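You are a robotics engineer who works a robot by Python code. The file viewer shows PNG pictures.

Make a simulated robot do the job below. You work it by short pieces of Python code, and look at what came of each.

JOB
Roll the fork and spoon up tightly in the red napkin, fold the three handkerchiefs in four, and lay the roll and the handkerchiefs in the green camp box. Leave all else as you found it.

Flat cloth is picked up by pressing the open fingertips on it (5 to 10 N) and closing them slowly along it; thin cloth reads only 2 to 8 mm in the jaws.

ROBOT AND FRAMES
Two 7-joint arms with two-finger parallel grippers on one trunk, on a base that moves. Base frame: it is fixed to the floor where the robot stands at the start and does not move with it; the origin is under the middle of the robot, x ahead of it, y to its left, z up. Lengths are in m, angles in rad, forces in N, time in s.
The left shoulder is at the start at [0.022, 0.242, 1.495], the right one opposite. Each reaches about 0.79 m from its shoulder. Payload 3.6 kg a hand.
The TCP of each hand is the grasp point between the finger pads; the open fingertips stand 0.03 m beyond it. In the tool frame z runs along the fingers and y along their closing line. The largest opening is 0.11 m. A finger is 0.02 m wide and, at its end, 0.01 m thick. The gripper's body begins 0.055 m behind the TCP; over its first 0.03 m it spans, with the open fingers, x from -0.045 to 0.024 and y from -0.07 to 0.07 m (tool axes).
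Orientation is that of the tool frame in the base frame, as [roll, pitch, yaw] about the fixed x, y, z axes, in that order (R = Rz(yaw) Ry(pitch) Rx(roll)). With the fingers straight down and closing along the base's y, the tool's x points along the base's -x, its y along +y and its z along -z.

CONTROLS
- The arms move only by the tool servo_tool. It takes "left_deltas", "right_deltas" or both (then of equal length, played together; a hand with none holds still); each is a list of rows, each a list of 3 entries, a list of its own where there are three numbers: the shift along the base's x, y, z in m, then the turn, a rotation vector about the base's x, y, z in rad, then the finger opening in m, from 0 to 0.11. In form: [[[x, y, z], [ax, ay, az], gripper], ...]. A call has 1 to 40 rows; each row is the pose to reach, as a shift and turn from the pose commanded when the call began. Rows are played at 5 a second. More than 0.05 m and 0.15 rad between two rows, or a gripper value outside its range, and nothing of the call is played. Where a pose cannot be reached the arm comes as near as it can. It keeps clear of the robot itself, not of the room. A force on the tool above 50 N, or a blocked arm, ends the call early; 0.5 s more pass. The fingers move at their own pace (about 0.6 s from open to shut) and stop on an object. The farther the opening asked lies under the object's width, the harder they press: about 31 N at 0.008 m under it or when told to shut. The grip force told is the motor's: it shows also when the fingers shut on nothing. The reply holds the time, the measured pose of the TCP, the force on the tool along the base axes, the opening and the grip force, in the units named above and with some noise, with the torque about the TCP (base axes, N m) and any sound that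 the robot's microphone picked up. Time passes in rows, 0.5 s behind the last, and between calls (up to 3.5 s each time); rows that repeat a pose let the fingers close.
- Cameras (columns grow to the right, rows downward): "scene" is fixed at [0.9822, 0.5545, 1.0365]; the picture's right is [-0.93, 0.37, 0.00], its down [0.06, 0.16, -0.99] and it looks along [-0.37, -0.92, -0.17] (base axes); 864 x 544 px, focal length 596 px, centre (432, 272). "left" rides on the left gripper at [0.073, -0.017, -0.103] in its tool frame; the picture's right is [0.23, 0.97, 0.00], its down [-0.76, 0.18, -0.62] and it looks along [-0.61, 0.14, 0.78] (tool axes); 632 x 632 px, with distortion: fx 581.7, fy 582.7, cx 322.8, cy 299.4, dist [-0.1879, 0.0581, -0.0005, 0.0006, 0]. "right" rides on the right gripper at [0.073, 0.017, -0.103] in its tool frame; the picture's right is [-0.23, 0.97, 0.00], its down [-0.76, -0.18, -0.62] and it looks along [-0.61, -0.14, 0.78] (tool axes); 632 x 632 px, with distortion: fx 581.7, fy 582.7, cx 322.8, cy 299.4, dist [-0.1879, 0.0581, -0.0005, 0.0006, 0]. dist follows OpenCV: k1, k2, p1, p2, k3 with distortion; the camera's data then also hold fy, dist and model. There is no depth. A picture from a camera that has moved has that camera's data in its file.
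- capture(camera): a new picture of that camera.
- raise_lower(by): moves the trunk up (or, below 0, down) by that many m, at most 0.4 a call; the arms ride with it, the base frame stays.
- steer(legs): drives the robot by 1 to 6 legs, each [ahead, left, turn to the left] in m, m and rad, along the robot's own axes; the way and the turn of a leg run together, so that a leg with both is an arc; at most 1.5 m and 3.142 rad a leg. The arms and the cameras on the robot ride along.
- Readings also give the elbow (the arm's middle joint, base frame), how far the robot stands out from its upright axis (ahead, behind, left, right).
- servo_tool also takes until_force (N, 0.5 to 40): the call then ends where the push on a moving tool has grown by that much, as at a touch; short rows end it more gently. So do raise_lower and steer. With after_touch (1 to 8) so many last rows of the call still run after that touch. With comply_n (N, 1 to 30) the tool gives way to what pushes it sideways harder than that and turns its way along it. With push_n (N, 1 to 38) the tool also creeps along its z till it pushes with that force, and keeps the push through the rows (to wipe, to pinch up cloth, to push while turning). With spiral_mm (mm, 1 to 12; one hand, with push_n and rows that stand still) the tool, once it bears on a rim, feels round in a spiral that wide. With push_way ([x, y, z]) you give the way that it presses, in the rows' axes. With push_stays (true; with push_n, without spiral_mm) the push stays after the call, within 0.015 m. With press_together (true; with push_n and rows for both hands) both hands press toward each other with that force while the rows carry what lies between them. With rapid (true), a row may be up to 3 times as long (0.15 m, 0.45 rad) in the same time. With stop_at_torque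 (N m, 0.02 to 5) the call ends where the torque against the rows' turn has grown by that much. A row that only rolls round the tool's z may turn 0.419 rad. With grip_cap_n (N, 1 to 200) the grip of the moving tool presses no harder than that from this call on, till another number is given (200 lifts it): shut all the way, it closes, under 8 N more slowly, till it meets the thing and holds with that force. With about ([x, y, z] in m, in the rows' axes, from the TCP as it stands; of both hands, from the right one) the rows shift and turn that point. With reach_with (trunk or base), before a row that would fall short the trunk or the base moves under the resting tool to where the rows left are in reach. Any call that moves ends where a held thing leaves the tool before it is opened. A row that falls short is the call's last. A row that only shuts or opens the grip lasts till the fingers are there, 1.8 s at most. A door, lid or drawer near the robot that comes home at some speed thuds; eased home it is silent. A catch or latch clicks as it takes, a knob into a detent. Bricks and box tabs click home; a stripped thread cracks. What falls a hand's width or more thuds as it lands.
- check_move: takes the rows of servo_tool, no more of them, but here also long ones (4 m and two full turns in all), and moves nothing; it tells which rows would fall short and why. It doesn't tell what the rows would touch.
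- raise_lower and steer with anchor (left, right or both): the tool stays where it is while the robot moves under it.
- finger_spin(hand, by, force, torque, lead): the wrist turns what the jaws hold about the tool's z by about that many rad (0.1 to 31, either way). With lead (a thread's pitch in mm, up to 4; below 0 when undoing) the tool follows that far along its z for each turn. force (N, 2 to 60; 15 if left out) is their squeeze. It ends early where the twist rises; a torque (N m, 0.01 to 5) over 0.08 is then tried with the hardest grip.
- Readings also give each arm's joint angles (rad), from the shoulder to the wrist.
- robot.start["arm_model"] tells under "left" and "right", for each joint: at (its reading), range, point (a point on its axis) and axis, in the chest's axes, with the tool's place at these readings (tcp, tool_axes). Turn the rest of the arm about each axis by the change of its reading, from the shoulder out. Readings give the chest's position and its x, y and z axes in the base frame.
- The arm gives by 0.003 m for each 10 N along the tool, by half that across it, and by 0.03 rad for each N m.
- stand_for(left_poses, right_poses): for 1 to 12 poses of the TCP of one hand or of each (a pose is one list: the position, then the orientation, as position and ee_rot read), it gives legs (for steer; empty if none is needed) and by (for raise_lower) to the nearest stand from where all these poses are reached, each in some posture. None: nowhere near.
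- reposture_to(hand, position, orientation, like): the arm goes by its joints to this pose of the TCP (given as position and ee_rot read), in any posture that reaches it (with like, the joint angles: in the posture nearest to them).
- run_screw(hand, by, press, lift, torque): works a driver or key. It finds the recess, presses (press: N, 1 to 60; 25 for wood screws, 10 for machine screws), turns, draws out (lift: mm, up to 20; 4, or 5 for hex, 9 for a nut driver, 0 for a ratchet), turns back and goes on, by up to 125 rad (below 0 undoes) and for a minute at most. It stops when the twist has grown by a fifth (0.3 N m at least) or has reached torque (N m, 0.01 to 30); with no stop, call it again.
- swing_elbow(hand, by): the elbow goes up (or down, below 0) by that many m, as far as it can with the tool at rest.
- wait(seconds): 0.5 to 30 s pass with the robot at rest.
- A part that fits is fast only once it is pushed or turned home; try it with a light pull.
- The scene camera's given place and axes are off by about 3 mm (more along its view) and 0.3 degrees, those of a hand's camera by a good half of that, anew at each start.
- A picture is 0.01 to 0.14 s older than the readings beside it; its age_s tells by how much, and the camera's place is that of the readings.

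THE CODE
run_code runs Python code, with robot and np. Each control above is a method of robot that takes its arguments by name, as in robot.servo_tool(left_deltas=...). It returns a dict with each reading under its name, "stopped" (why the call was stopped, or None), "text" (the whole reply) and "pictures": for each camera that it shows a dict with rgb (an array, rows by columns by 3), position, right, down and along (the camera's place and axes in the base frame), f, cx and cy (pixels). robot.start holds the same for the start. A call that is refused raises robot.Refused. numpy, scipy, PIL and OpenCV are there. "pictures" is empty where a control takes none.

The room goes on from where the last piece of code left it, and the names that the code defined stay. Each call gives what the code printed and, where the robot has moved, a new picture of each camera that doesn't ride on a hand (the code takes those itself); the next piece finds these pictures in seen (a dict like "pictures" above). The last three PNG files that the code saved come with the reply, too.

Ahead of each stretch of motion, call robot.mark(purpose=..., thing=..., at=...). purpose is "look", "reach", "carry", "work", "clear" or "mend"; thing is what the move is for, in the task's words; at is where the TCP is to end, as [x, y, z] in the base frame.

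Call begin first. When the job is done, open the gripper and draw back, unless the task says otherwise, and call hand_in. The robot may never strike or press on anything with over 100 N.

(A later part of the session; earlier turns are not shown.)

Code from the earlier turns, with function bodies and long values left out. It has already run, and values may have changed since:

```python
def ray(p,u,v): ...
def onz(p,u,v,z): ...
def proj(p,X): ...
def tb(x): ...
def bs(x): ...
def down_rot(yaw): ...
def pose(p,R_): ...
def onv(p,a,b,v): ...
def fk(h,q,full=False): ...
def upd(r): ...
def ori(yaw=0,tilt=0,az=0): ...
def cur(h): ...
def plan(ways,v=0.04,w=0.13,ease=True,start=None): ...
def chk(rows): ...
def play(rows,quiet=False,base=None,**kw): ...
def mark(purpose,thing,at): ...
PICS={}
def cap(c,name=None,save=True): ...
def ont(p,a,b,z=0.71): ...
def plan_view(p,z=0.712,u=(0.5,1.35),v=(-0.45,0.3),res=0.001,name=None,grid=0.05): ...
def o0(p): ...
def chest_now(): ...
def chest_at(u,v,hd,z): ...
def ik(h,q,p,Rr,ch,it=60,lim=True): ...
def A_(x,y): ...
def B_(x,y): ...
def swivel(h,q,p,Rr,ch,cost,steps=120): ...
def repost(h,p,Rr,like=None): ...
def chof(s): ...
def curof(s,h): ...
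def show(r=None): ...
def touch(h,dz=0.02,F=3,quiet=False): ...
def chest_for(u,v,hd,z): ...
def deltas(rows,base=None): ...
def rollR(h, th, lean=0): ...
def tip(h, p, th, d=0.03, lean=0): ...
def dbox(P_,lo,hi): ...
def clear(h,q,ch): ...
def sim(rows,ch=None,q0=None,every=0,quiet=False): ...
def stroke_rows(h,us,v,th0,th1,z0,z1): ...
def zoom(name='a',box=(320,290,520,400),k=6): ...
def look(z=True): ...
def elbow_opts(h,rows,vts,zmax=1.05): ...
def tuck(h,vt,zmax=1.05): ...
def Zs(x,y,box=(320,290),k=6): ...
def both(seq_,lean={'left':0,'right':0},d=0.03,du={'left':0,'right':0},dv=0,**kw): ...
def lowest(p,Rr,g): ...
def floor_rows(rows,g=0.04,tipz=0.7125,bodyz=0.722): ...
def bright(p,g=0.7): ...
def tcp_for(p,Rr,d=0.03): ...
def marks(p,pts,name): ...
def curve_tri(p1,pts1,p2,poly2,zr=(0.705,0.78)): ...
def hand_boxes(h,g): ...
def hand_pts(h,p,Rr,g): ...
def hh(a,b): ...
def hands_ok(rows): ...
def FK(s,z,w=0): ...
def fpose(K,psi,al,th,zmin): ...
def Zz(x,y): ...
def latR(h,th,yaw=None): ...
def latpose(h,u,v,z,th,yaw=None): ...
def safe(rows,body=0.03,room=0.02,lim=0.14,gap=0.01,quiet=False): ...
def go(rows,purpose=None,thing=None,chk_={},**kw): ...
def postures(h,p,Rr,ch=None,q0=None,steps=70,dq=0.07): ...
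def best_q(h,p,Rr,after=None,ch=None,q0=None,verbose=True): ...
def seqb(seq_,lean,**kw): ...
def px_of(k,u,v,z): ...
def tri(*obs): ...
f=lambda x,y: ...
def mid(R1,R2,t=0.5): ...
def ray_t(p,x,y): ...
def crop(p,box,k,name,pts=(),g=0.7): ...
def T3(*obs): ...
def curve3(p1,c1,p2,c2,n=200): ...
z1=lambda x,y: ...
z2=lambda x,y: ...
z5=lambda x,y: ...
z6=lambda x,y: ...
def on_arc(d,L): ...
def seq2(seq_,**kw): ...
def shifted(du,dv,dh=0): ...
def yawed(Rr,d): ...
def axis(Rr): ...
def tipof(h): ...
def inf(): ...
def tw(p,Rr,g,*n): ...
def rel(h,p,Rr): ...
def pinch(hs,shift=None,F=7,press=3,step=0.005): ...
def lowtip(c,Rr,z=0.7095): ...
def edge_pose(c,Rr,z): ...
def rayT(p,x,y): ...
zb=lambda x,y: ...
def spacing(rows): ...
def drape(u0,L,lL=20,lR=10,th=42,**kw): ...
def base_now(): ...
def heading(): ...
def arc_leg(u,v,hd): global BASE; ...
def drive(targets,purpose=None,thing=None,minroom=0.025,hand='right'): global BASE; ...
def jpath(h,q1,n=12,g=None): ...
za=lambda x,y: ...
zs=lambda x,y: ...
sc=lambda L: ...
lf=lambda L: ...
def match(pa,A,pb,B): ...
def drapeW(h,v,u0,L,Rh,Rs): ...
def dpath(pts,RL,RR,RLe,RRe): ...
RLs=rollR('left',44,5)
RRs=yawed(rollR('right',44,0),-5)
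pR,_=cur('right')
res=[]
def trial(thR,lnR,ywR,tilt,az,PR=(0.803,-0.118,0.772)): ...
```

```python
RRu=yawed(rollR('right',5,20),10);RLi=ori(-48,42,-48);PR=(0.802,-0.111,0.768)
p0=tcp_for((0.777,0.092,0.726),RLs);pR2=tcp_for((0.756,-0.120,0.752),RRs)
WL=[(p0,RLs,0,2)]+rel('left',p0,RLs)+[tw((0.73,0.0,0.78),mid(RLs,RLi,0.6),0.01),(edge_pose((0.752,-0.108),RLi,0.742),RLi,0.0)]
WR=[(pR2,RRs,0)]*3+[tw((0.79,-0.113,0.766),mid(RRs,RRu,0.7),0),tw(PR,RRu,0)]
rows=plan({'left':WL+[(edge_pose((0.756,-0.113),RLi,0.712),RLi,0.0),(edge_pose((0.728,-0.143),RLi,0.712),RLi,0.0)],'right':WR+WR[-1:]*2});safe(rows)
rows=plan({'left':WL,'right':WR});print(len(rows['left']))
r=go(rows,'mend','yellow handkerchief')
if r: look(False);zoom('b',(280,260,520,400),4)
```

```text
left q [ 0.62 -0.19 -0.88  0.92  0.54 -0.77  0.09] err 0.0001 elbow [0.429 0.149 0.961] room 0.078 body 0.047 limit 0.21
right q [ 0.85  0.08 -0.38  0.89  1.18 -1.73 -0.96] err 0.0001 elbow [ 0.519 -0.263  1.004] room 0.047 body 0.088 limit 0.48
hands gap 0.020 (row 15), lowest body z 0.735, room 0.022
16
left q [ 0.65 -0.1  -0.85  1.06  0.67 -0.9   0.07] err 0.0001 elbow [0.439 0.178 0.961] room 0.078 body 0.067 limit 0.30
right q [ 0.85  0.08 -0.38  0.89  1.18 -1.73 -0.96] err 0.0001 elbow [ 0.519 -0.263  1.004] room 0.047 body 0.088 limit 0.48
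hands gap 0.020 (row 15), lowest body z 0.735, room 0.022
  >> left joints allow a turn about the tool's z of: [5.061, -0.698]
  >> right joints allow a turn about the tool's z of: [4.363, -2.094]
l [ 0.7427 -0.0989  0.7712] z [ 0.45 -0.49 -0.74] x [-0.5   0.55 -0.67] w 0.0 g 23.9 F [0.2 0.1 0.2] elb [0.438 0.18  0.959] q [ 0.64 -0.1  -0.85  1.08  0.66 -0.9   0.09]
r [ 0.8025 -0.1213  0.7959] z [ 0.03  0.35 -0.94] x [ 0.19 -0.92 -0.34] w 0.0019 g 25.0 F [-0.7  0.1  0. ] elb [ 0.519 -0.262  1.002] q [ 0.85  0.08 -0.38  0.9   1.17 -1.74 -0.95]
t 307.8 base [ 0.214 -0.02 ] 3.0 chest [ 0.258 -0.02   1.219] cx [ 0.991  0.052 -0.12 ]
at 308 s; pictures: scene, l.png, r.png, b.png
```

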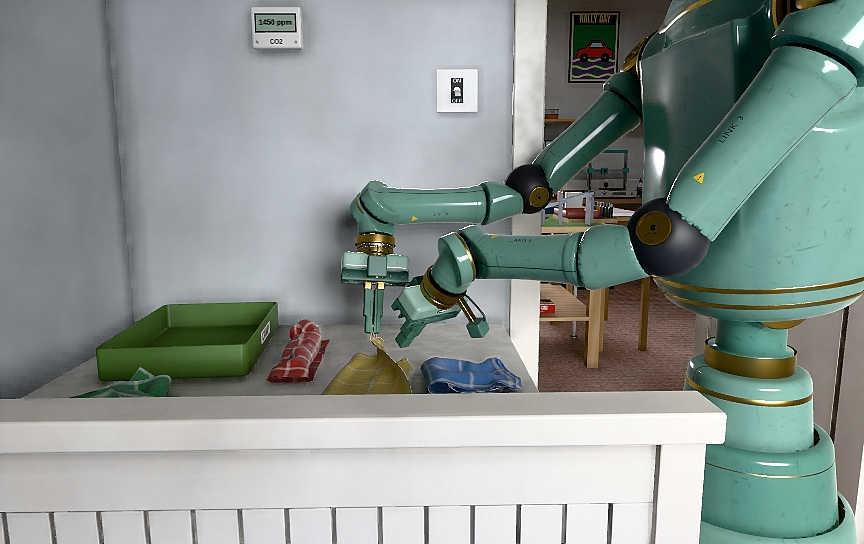

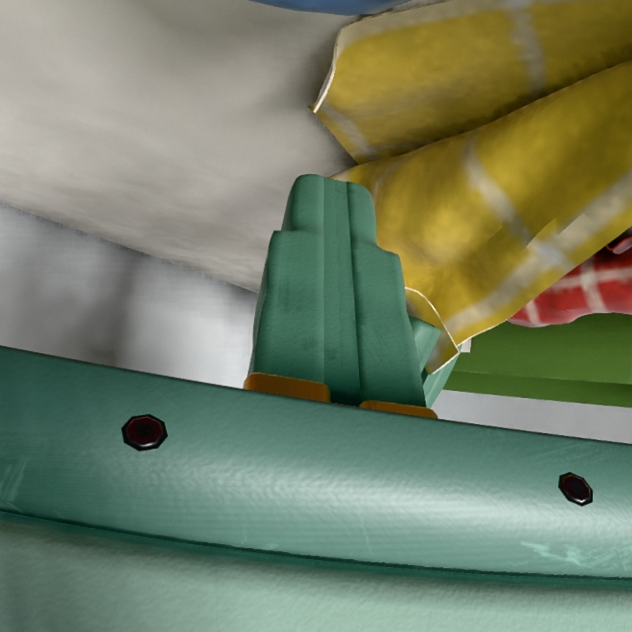

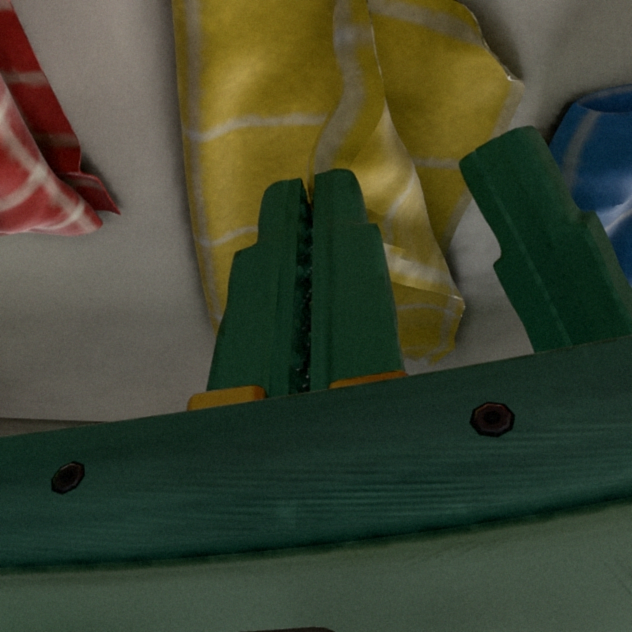

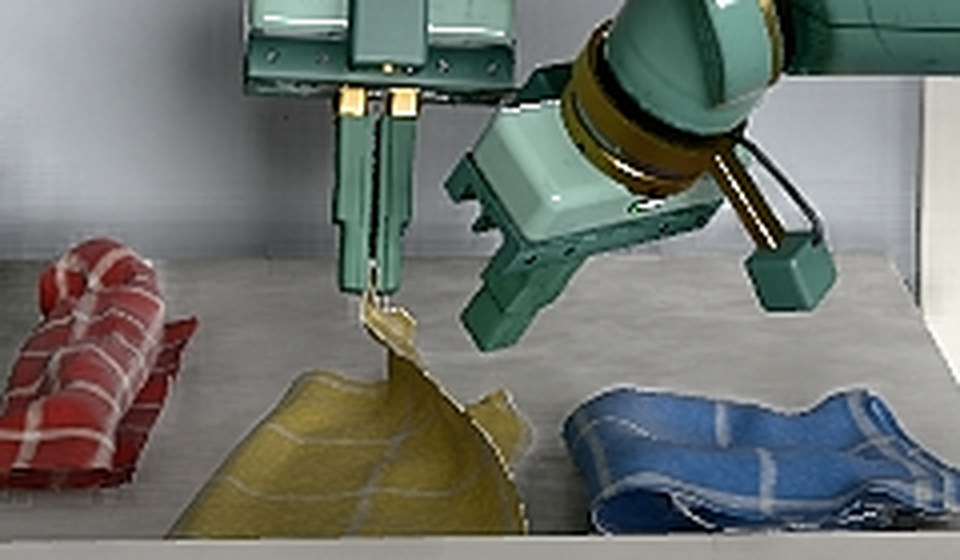

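```python
Sx=PICS['sz']
crop('l',(260,0,460,200),4.5,'a',g=0.8);crop('r',(380,0,580,200),4.5,'b',g=0.55);crop(Sx,(385,340,425,385),20,'c',g=0.8);
```

```text
at 308 s; pictures: a.png, b.png, c.png
```

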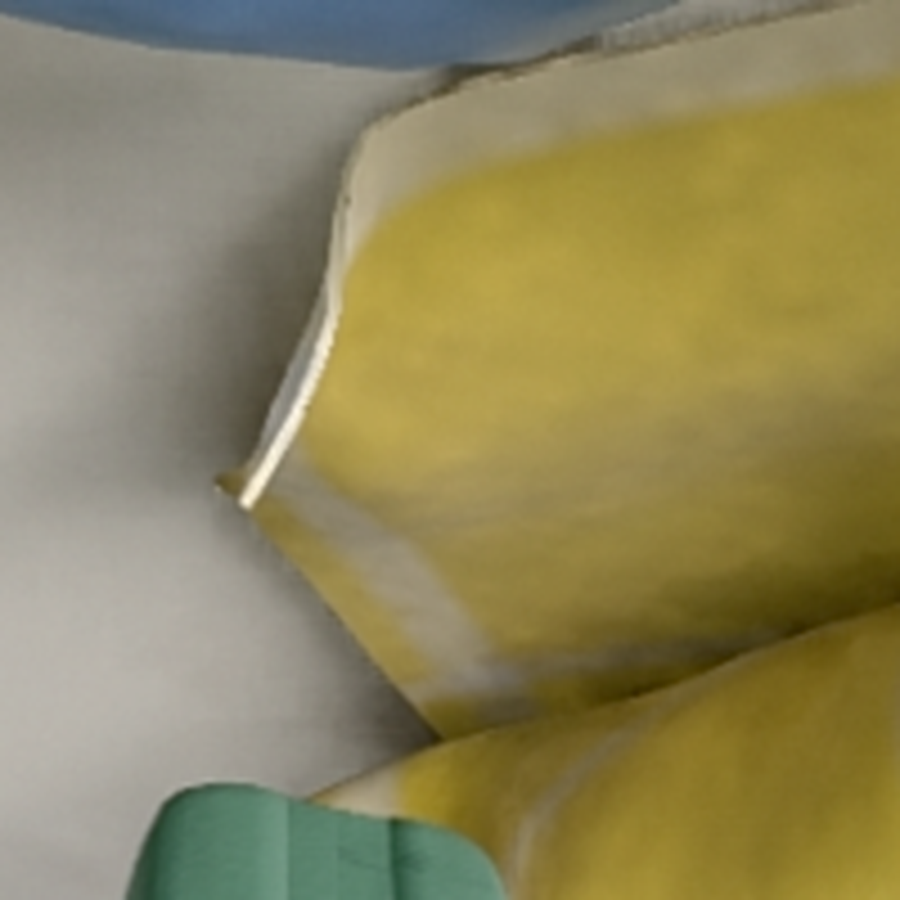

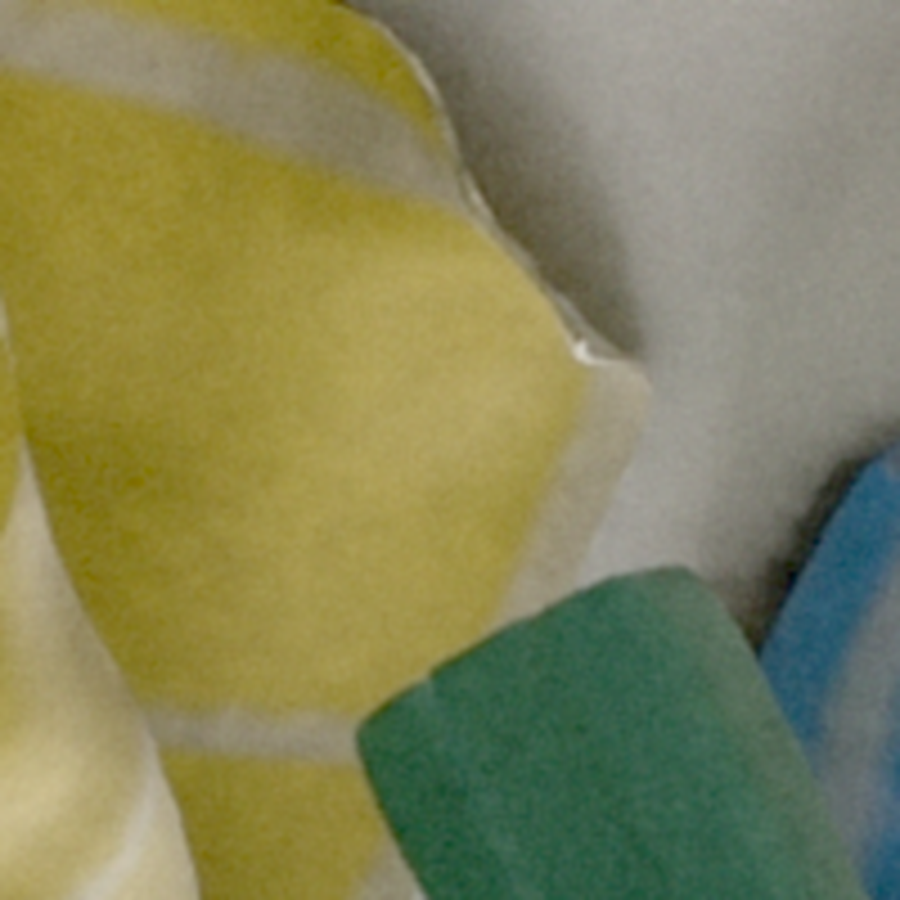

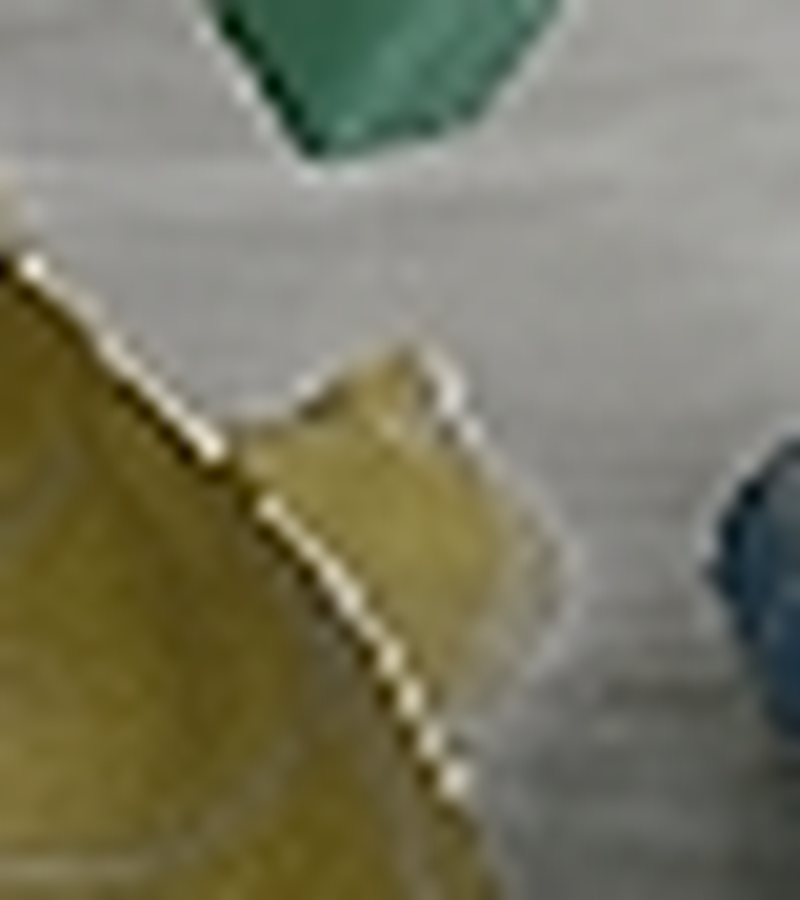

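```python
Lc=lambda x,y:(PICS['l'],260+x/4.5-.5,y/4.5-.5);Rc=lambda x,y:(PICS['r'],380+x/4.5-.5,y/4.5-.5);Sc=lambda x,y:(Sx,385+x/20-.5,340+y/20-.5)
print('tip',T3(Lc(245,505),Rc(580,350)),T3(Lc(245,505),Sc(425,355)))
print('hem end',T3(Lc(362,135),Rc(652,390)),ont(*Lc(362,135),0.715))
print('side end',T3(Lc(217,485),Rc(400,45)),ont(*Lc(217,485),0.715))
plan_view(bright(PICS['r'],0.6),z=0.712,u=(0.70,0.92),v=(-0.16,0.16),res=0.0004,name='a',grid=0.02);
```

```text
tip (array([ 0.7499, -0.1169,  0.7234]), [0.0012, 0.0012]) (array([ 0.7497, -0.1162,  0.7225]), [0.0017, 0.0017])
hem end (array([ 0.739 , -0.1026,  0.7092]), [0.0011, 0.0011]) [ 0.7337 -0.0967  0.715 ]
side end (array([ 0.7629, -0.1324,  0.7117]), [0.0014, 0.0014]) [ 0.7597 -0.1277  0.715 ]
at 308 s; pictures: a.png
```

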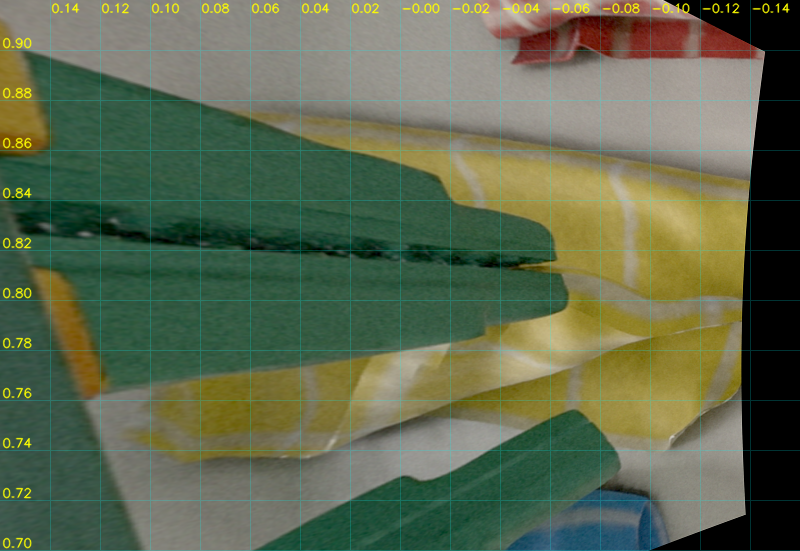

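```python
WL=[(edge_pose((0.762,-0.105),RLi,0.730),RLi,0.0,2),(edge_pose((0.760,-0.108),RLi,0.7195),RLi,0.0,2),(edge_pose((0.750,-0.117),RLi,0.716),RLi,0.0,3),(edge_pose((0.746,-0.121),RLi,0.708),RLi,0.0,3)]
rows=plan({'left':WL})
r=go(rows,'mend','yellow handkerchief',until_force=3)
if r: look(False);zoom('b',(360,320,460,400),9)
```

```text
left q [ 0.66 -0.16 -0.88  0.88  0.63 -0.74  0.01] err 0.0002 elbow [0.441 0.16  0.965] room 0.111 body 0.058 limit 0.24
hands gap 0.023 (row 0), lowest body z 0.736, room 0.196
  >> left joints allow a turn about the tool's z of: [5.061, -0.524]
  >> stopped in row 10 (left hand): the force on the tool changed by as much as was asked; the commanded pose now lies on the row's line, as far along as the tool got
l [ 0.738  -0.1117  0.7382] z [ 0.45 -0.5  -0.74] x [-0.49  0.55 -0.67] w 0.0 g 23.9 F [-0.2  0.3  2.2] elb [0.439 0.161 0.964] q [ 0.66 -0.16 -0.88  0.89  0.64 -0.74  0.  ]
r [ 0.8023 -0.1216  0.7957] z [ 0.03  0.35 -0.94] x [ 0.19 -0.92 -0.34] w 0.0019 g 24.7 F [-0.8  0.   0.2] elb [ 0.519 -0.262  1.002] q [ 0.85  0.08 -0.38  0.9   1.17 -1.74 -0.95]
t 310.9 base [ 0.214 -0.02 ] 3.0 chest [ 0.258 -0.02   1.219] cx [ 0.991  0.052 -0.12 ]
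at 311 s; pictures: scene, l.png, r.png, b.png
```

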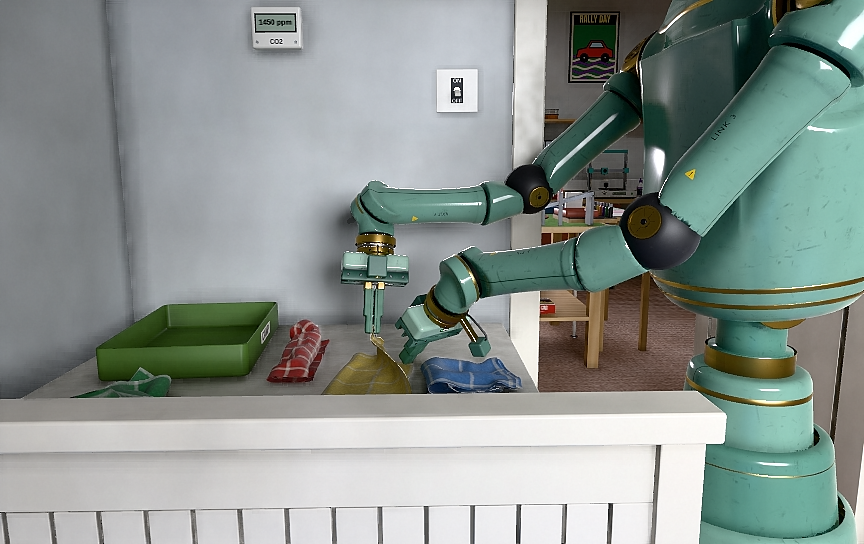

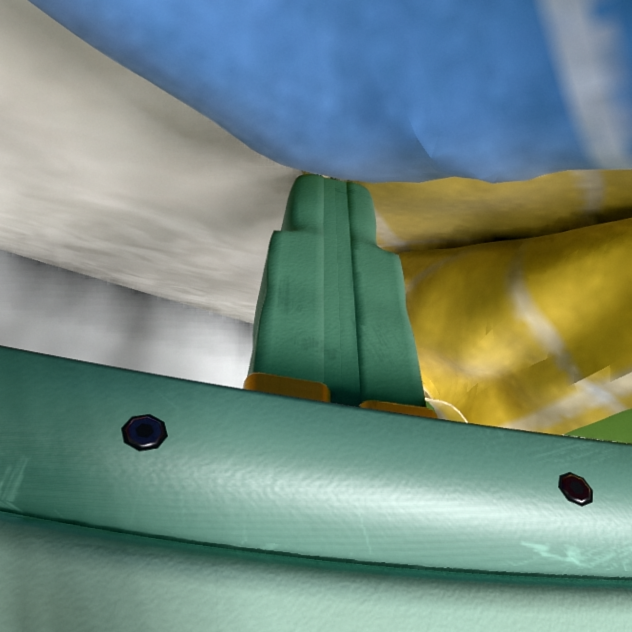

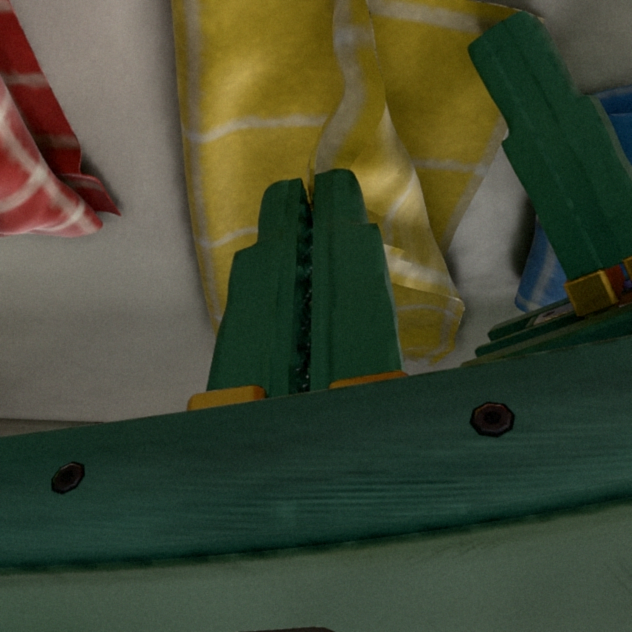

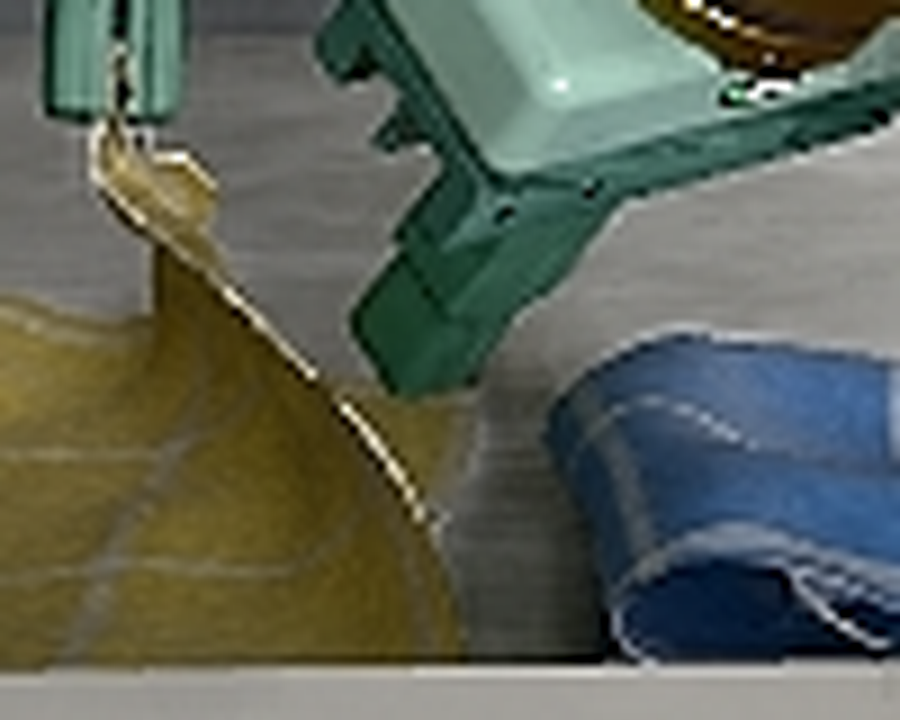

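```python
RLw=ori(-75,25,-75)
pl,_=cur('left');pr,_=cur('right')
WL=[(pl+[0,0,0.015]-0.008*axis(RLi),RLi,0.0,2),tw((0.735,-0.03,0.775),mid(RLi,RLw,0.4),0.0,3),tw((0.765,0.05,0.80),RLw,0.0,4),tw((0.775,0.07,0.805),RLw,0.0,3)]
WR=[(pr,RRu,0),tw((0.80,-0.112,0.768),mid(RRu,RRs,0.1),0),tw((0.775,-0.118,0.762),mid(RRu,RRs,0.65),0),tw((0.758,-0.121,0.748),RRs,0)]
rows=plan({'left':WL,'right':WR});print(len(rows['left']))
r=go(rows,'work','yellow handkerchief')
if r:
    look(False);plan_view(bright(PICS['l'],0.7),z=0.712,u=(0.68,0.92),v=(-0.16,0.16),res=0.0004,name='a',grid=0.02);plan_view(bright(PICS['r'],0.6),z=0.712,u=(0.68,0.92),v=(-0.2,0.12),res=0.0004,name='b',grid=0.02);zoom('c',(280,260,520,400),4)
```

```text
12
left q [ 0.89  0.24 -0.79  1.16  1.44 -1.58 -0.35] err 0.0002 elbow [0.491 0.287 1.01 ] room 0.093 body 0.059 limit 0.26
right q [ 0.32  0.15 -0.63  1.56  0.03 -1.29 -0.32] err 0.0001 elbow [ 0.376 -0.284  0.917] room 0.045 body 0.089 limit 0.48
hands gap 0.021 (row 1), lowest body z 0.746, room 0.080
  >> left joints allow a turn about the tool's z of: [2.618, -3.316]
  >> right joints allow a turn about the tool's z of: [0.873, -4.189]
l [0.7718 0.0828 0.8323] z [ 0.1  -0.41 -0.91] x [-0.23  0.88 -0.42] w 0.0 g 24.1 F [-0.2 -0.2  0.4] elb [0.492 0.286 1.01 ] q [ 0.89  0.23 -0.78  1.15  1.45 -1.59 -0.36]
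r [ 0.7368 -0.1193  0.7698] z [ 0.69 -0.06 -0.72] x [-0.09 -1.    0.  ] w 0.0019 g 25.1 F [ 0.8  0.8 -0.1] elb [ 0.377 -0.285  0.917] q [ 0.32  0.15 -0.64  1.56  0.03 -1.3  -0.31]
t 313.7 base [ 0.214 -0.02 ] 3.0 chest [ 0.258 -0.02   1.219] cx [ 0.991  0.052 -0.12 ]
at 314 s; pictures: scene, a.png, b.png, c.png
```

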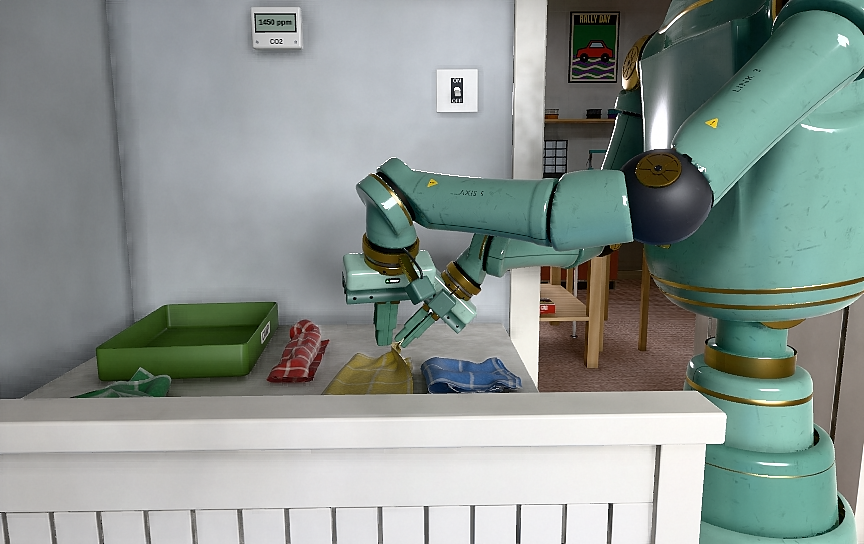

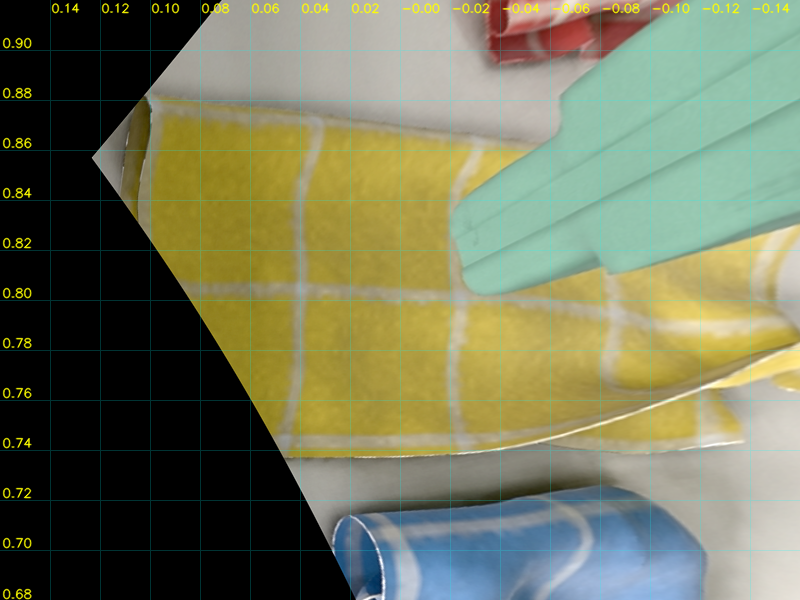

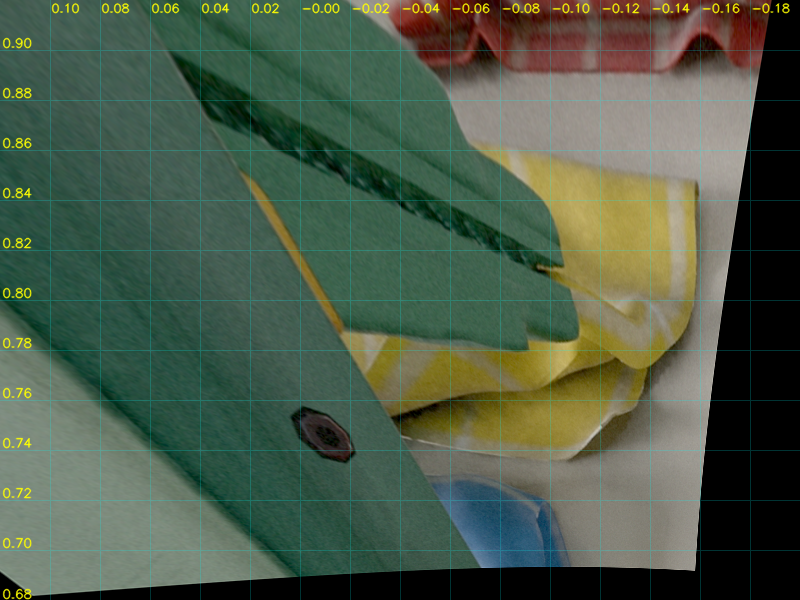

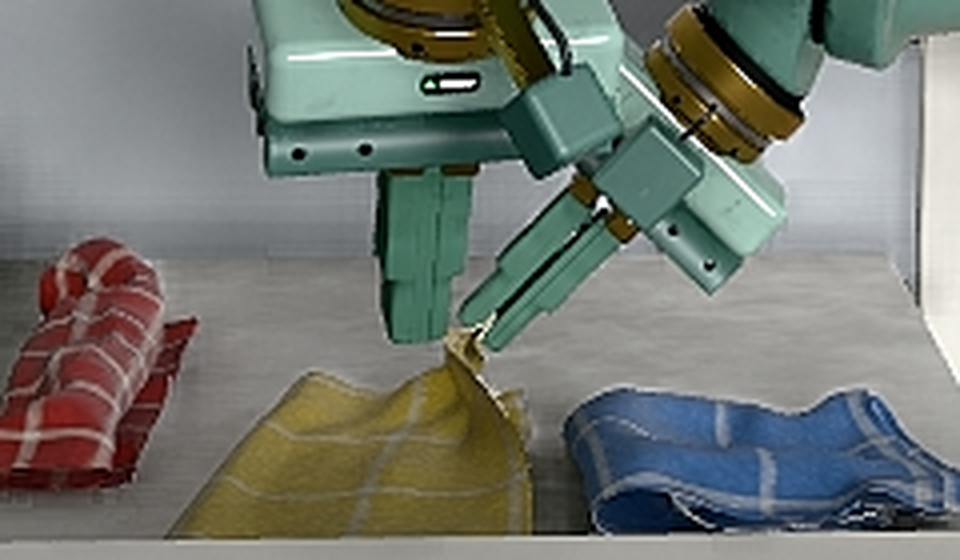

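```python
RRs2=yawed(rollR('right',41,0),-5);RLk=rollR('left',36,0)
p0=tcp_for((0.739,-0.124,0.729),RRs2)
pl,Rl=cur('left')
WR=[tw((0.748,-0.123,0.734),RRs2,0,2),(p0,RRs2,0,2)]+rel('right',p0,RRs2)+[tw((0.765,-0.124,0.765),RRs2,0.01,3),tw((0.818,-0.124,0.738),RRs2,0.008,3)]
WL=[tw((0.78,0.07,0.802),mid(Rl,RLk,0.1),0),tw((0.79,0.07,0.795),mid(Rl,RLk,0.25),0),tw((0.80,0.07,0.788),mid(Rl,RLk,0.4),0),tw((0.815,0.07,0.775),mid(Rl,RLk,0.65),0.004),tw((0.835,0.072,0.755),mid(Rl,RLk,0.9),0.008),tw((0.85,0.073,0.738),RLk,0.008)]
rows=plan({'left':WL+[tw((0.87,0.073,0.718),RLk,0.008)],'right':WR+[tw((0.85,-0.124,0.718),RRs2,0.008)]});safe(rows)
```

```text
left q [ 0.97 -0.06 -1.13  0.56  0.51 -0.81 -0.5 ] err 0.0001 elbow [0.508 0.192 1.022] room 0.130 body 0.099 limit 0.35
right q [ 0.63  0.06 -0.66  1.02  0.09 -1.04 -0.41] err 0.0002 elbow [ 0.464 -0.253  0.956] room 0.065 body 0.085 limit 0.47
hands gap 0.096 (row 15), lowest body z 0.734, room 0.053
at 314 s; pictures: none, as the robot has not moved
```

```python
rows=plan({'left':WL,'right':WR})
r=go(rows,'work','yellow handkerchief')
if r:
    look(False);plan_view(bright(PICS['l'],0.7),z=0.712,u=(0.68,0.92),v=(-0.16,0.16),res=0.0004,name='a',grid=0.02);plan_view(bright(PICS['r'],0.6),z=0.712,u=(0.68,0.92),v=(-0.2,0.12),res=0.0004,name='b',grid=0.02);zoom('c',(280,260,520,400),4)
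```

```text
left q [ 0.9   0.07 -1.1   0.9   0.51 -1.04 -0.38] err 0.0000 elbow [0.494 0.231 1.003] room 0.130 body 0.115 limit 0.47
right q [ 0.52  0.11 -0.63  1.28  0.12 -1.2  -0.39] err 0.0002 elbow [ 0.433 -0.268  0.938] room 0.065 body 0.085 limit 0.51
hands gap 0.097 (row 14), lowest body z 0.745, room 0.056
  >> left joints allow a turn about the tool's z of: [3.316, -2.967]
  >> right joints allow a turn about the tool's z of: [1.222, -3.84]
l [0.8323 0.0732 0.7622] z [ 0.59  0.   -0.81] x [-0.  1. -0.] w 0.008 g 0.2 F [-0.   0.1  0.4] elb [0.494 0.232 1.003] q [ 0.9   0.07 -1.1   0.9   0.51 -1.04 -0.37]
r [ 0.7986 -0.122   0.7609] z [ 0.65 -0.06 -0.75] x [-0.09 -1.    0.  ] w 0.0095 g 0.0 F [ 0.5  0.3 -0.3] elb [ 0.433 -0.266  0.938] q [ 0.51  0.1  -0.61  1.28  0.12 -1.2  -0.4 ]
t 317.2 base [ 0.214 -0.02 ] 3.0 chest [ 0.258 -0.02   1.219] cx [ 0.991  0.052 -0.12 ]
at 317 s; pictures: scene, a.png, b.png, c.png
```

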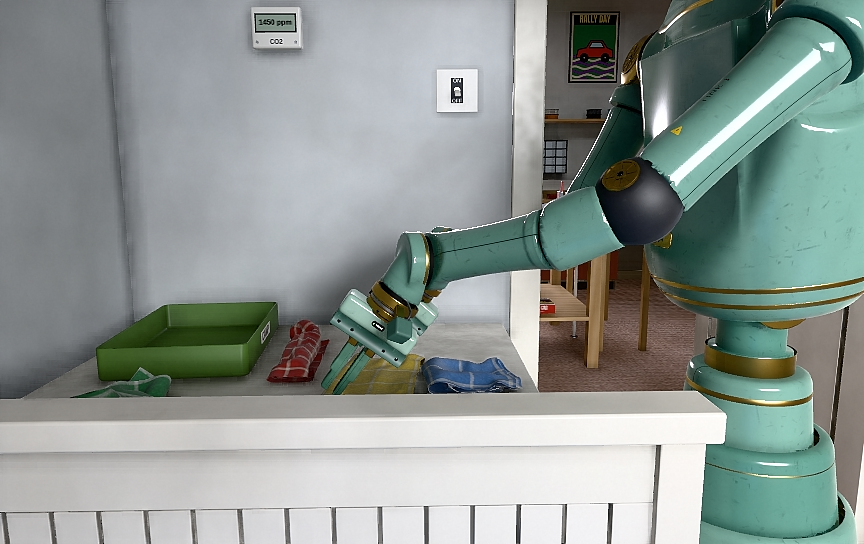

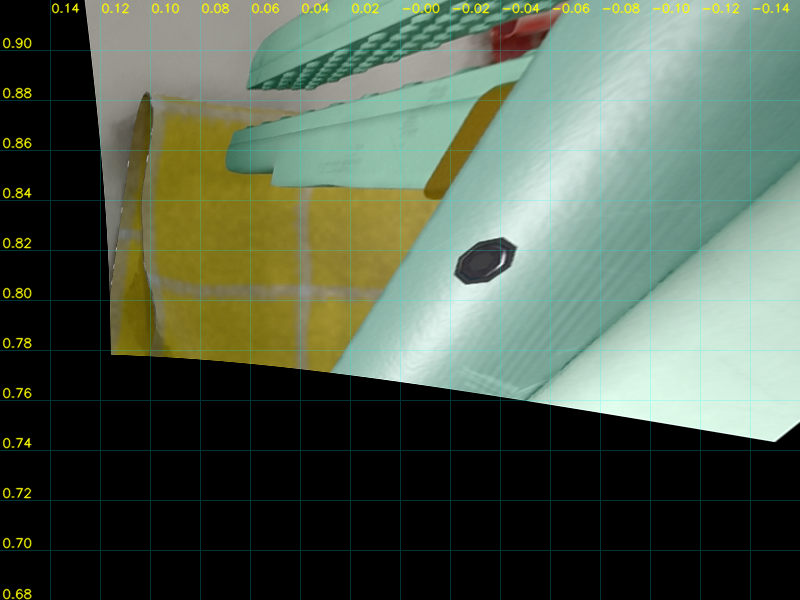

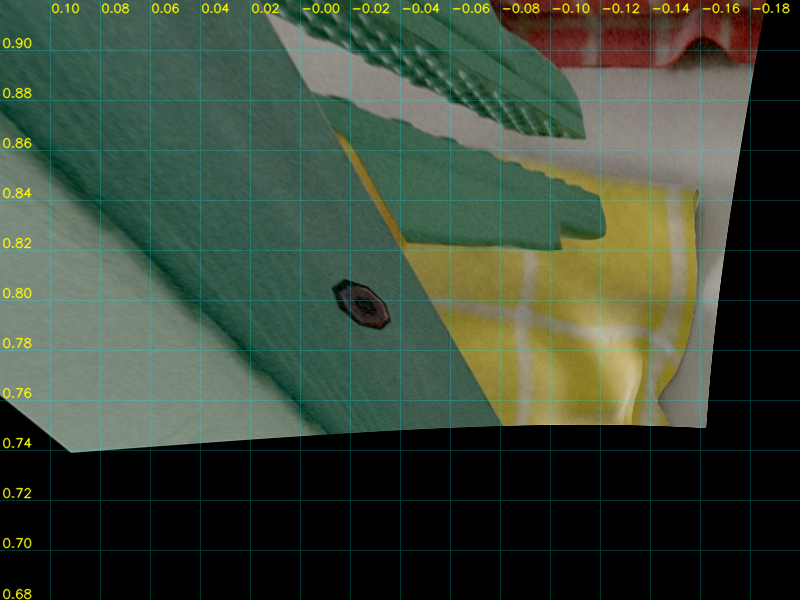

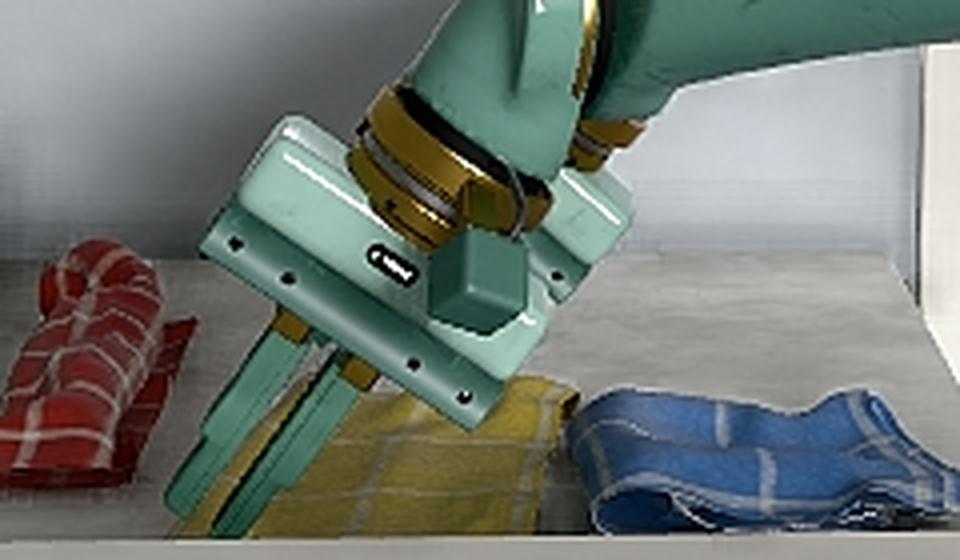

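```python
a={'left':np.array([0.853,0.075,0.7205]),'right':np.array([0.820,-0.126,0.7215])};RS={'left':RLk,'right':RRs2};d={'left':np.array([0.018,0.007,0]),'right':np.array([0.030,0.006,0])}
r=go(plan({h:[tw(a[h],RS[h],0.008,3)] for h in a}),'work','yellow handkerchief')
if r:
    rows={}
    for h in a:
        p,R_=cur(h);rows[h]=[(p,R_,0.008)]*3+[(p+d[h]*k/5,R_,0.008) for k in range(1,6)]
    r=go(rows,'work','yellow handkerchief',push_n=2.5,push_way=[0,0,-1])
    look(False);plan_view(bright(PICS['l'],0.7),z=0.712,u=(0.68,0.92),v=(-0.16,0.16),res=0.0004,name='a',grid=0.02);plan_view(bright(PICS['r'],0.6),z=0.712,u=(0.68,0.92),v=(-0.2,0.12),res=0.0004,name='b',grid=0.02);zoom('c',(280,260,520,400),4)
```

```text
left q [ 0.91  0.03 -1.12  0.78  0.49 -0.94 -0.41] err 0.0000 elbow [0.496 0.219 1.006] room 0.127 body 0.109 limit 0.43
right q [ 0.52  0.1  -0.63  1.2   0.09 -1.13 -0.39] err 0.0001 elbow [ 0.435 -0.265  0.939] room 0.068 body 0.095 limit 0.50
hands gap 0.098 (row 0), lowest body z 0.738, room 0.051
  >> left joints allow a turn about the tool's z of: [3.142, -3.316]
  >> right joints allow a turn about the tool's z of: [1.222, -3.84]
l [0.8358 0.0746 0.7448] z [ 0.59  0.   -0.81] x [0. 1. 0.] w 0.008 g 0.1 F [ 0.2 -0.3  0.4] elb [0.496 0.219 1.006] q [ 0.91  0.03 -1.12  0.78  0.48 -0.94 -0.41]
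r [ 0.8005 -0.1239  0.7442] z [ 0.65 -0.06 -0.75] x [-0.09 -1.    0.  ] w 0.0095 g 0.1 F [0.6 0.7 0.1] elb [ 0.434 -0.265  0.939] q [ 0.52  0.1  -0.63  1.2   0.09 -1.13 -0.4 ]
t 318.2 base [ 0.214 -0.02 ] 3.0 chest [ 0.258 -0.02   1.219] cx [ 0.991  0.052 -0.12 ]
left q [ 0.97 -0.03 -1.13  0.6   0.52 -0.83 -0.51] err 0.0002 elbow [0.508 0.2   1.02 ] room 0.127 body 0.103 limit 0.37
right q [ 0.63  0.05 -0.64  1.02  0.09 -1.05 -0.41] err 0.0002 elbow [ 0.464 -0.249  0.956] room 0.069 body 0.095 limit 0.45
hands gap 0.100 (row 7), lowest body z 0.738, room 0.045
  >> left joints allow a turn about the tool's z of: [2.793, -4.189]
  >> right joints allow a turn about the tool's z of: [1.571, -3.665]
l [0.8531 0.0815 0.7431] z [ 0.59  0.   -0.81] x [0. 1. 0.] w 0.0078 g 0.0 F [-0.6 -0.2  2.4] elb [0.507 0.2   1.019] q [ 0.96 -0.03 -1.13  0.6   0.51 -0.83 -0.51]
r [ 0.8304 -0.118   0.7418] z [ 0.65 -0.06 -0.75] x [-0.09 -1.    0.  ] w 0.0092 g 0.2 F [-0.4  0.3  3.2] elb [ 0.463 -0.248  0.956] q [ 0.63  0.05 -0.65  1.01  0.08 -1.04 -0.41]
t 320.4 base [ 0.214 -0.02 ] 3.0 chest [ 0.258 -0.02   1.219] cx [ 0.991  0.052 -0.12 ]
at 320 s; pictures: scene, a.png, b.png, c.png
```

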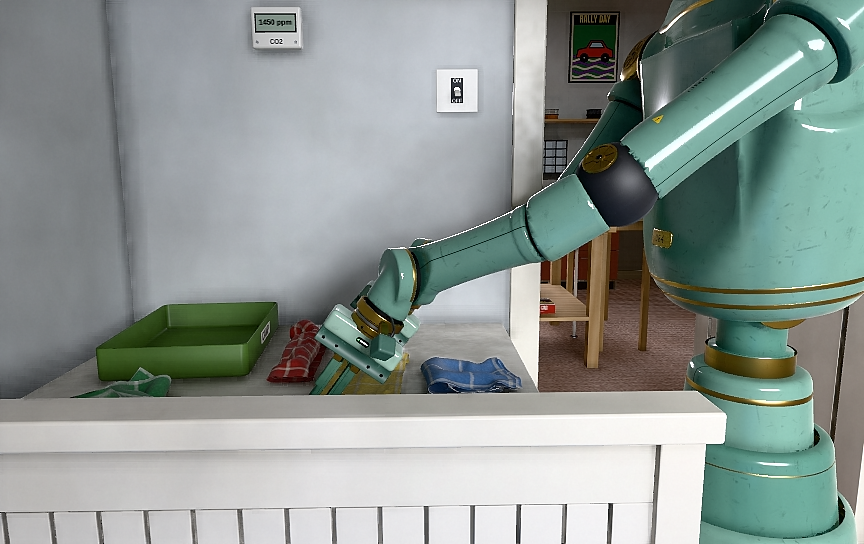

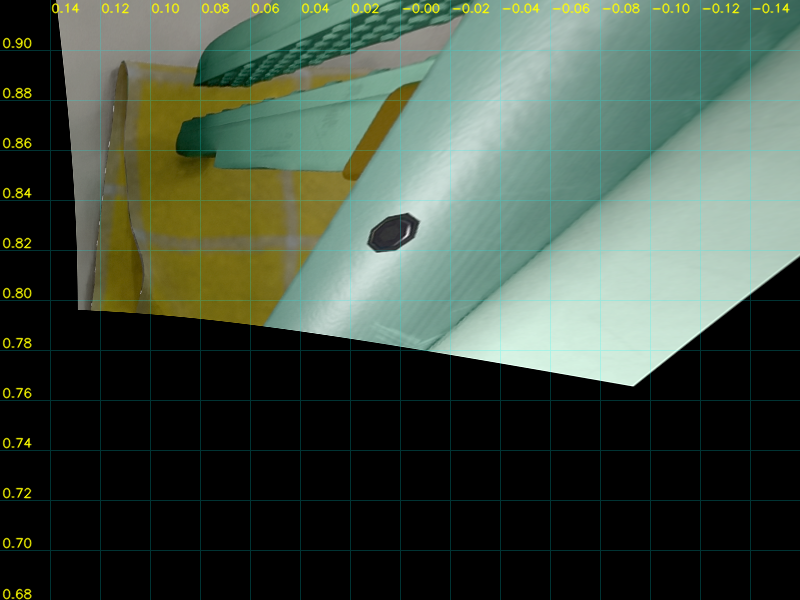

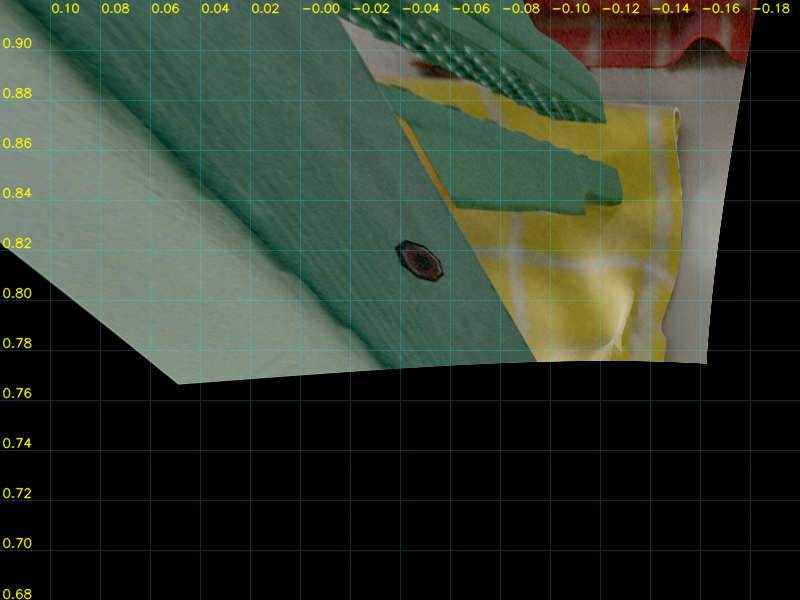

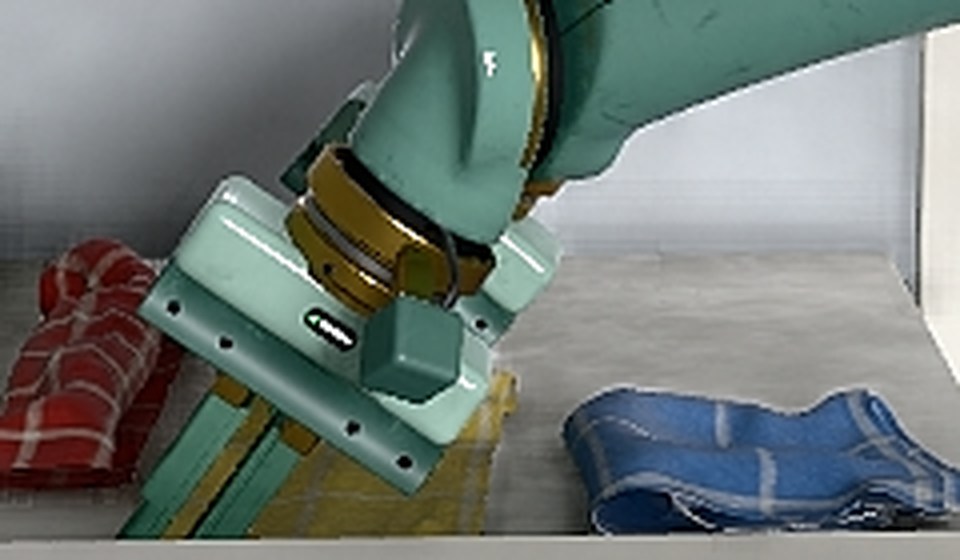

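```python
rows={}
for h in a if False else ('left','right'):
    p,R_=cur(h);dd=np.array([-0.012,-0.030,0]);rows[h]=[(p+dd*k/6,R_,0.008) for k in range(1,7)]
# dry run of what follows
RLp=rollR('left',0,10);RRp=yawed(rollR('right',0,8),-4)
stt={h:(rows[h][-1][0],rows[h][-1][1]) for h in rows}
W2={'left':[(stt['left'][0]+[0,0,0.02],RLk,0.012,2),tw((0.79,0.066,0.775),mid(RLk,RLp,0.6),0.025),tw((0.755,0.068,0.765),RLp,0.03)],
    'right':[(stt['right'][0]+[0,0,0.02],RRs2,0.012,2),tw((0.78,-0.15,0.778),mid(RRs2,RRp,0.6),0.025),tw((0.742,-0.152,0.768),RRp,0.03)]}
rows2=plan(W2,start=stt)
if safe({h:rows[h]+rows2[h] for h in rows}):
    r=go(rows,'mend','yellow handkerchief',push_n=2.5,push_way=[0,0,-1])
    W2['left'][0]=(cur('left')[0]+[0,0,0.02],RLk,0.012,2);W2['right'][0]=(cur('right')[0]+[0,0,0.02],RRs2,0.012,2)
    r=go(plan(W2),'mend','yellow handkerchief')
    look(False);plan_view(bright(PICS['l'],0.7),z=0.712,u=(0.68,0.92),v=(-0.16,0.16),res=0.0004,name='a',grid=0.02);plan_view(bright(PICS['r'],0.6),z=0.712,u=(0.68,0.92),v=(-0.22,0.10),res=0.0004,name='b',grid=0.02);zoom('c',(280,260,520,400),4)
```

```text
left q [ 0.92  0.09 -0.85  0.99  1.31 -1.75 -0.49] err 0.0001 elbow [0.502 0.243 1.013] room 0.136 body 0.094 limit 0.33
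right q [ 0.61  0.03 -0.23  1.31  1.02 -2.15 -0.46] err 0.0002 elbow [ 0.461 -0.255  0.955] room 0.053 body 0.097 limit 0.43
hands gap 0.100 (row 0), lowest body z 0.735, room 0.050
left q [ 0.95 -0.07 -1.14  0.61  0.46 -0.87 -0.42] err 0.0000 elbow [0.503 0.186 1.016] room 0.136 body 0.094 limit 0.33
right q [ 0.57  0.13 -0.63  1.14  0.13 -1.06 -0.44] err 0.0001 elbow [ 0.447 -0.276  0.947] room 0.057 body 0.097 limit 0.46
hands gap 0.100 (row 0), lowest body z 0.735, room 0.050
  >> left joints allow a turn about the tool's z of: [2.967, -3.84]
  >> right joints allow a turn about the tool's z of: [1.571, -3.84]
l [0.841  0.0511 0.7429] z [ 0.59  0.   -0.81] x [0. 1. 0.] w 0.0078 g 0.0 F [0.5 0.4 2.1] elb [0.502 0.187 1.016] q [ 0.94 -0.07 -1.13  0.62  0.46 -0.88 -0.42]
r [ 0.8185 -0.1474  0.7421] z [ 0.65 -0.06 -0.75] x [-0.08 -1.    0.  ] w 0.0092 g 0.0 F [1.1 1.7 3. ] elb [ 0.447 -0.276  0.946] q [ 0.56  0.13 -0.62  1.14  0.13 -1.06 -0.44]
t 322.0 base [ 0.214 -0.02 ] 3.0 chest [ 0.258 -0.02   1.219] cx [ 0.991  0.052 -0.12 ]
left q [ 0.92  0.09 -0.84  0.99  1.3  -1.75 -0.49] err 0.0001 elbow [0.501 0.242 1.012] room 0.144 body 0.098 limit 0.36
right q [ 0.61  0.03 -0.22  1.31  1.01 -2.15 -0.47] err 0.0002 elbow [ 0.461 -0.254  0.954] room 0.054 body 0.098 limit 0.43
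hands gap 0.099 (row 0), lowest body z 0.745, room 0.076
  >> left joints allow a turn about the tool's z of: [2.443, -3.84]
  >> right joints allow a turn about the tool's z of: [1.745, -2.618]
l [0.755  0.074  0.7939] z [-0.   -0.18 -0.98] x [ 0.    0.98 -0.18] w 0.0309 g 0.1 F [ 0.1 -0.3  0.5] elb [0.5   0.242 1.011] q [ 0.91  0.09 -0.82  0.99  1.3  -1.76 -0.5 ]
r [ 0.7417 -0.1567  0.797 ] z [ 0.01  0.14 -0.99] x [-0.08 -0.99 -0.14] w 0.0311 g 0.1 F [-0.4  0.1  0.2] elb [ 0.461 -0.253  0.954] q [ 0.6   0.03 -0.22  1.31  1.01 -2.15 -0.46]
t 324.4 base [ 0.214 -0.02 ] 3.0 chest [ 0.258 -0.02   1.219] cx [ 0.991  0.052 -0.12 ]
at 324 s; pictures: scene, a.png, b.png, c.png
```

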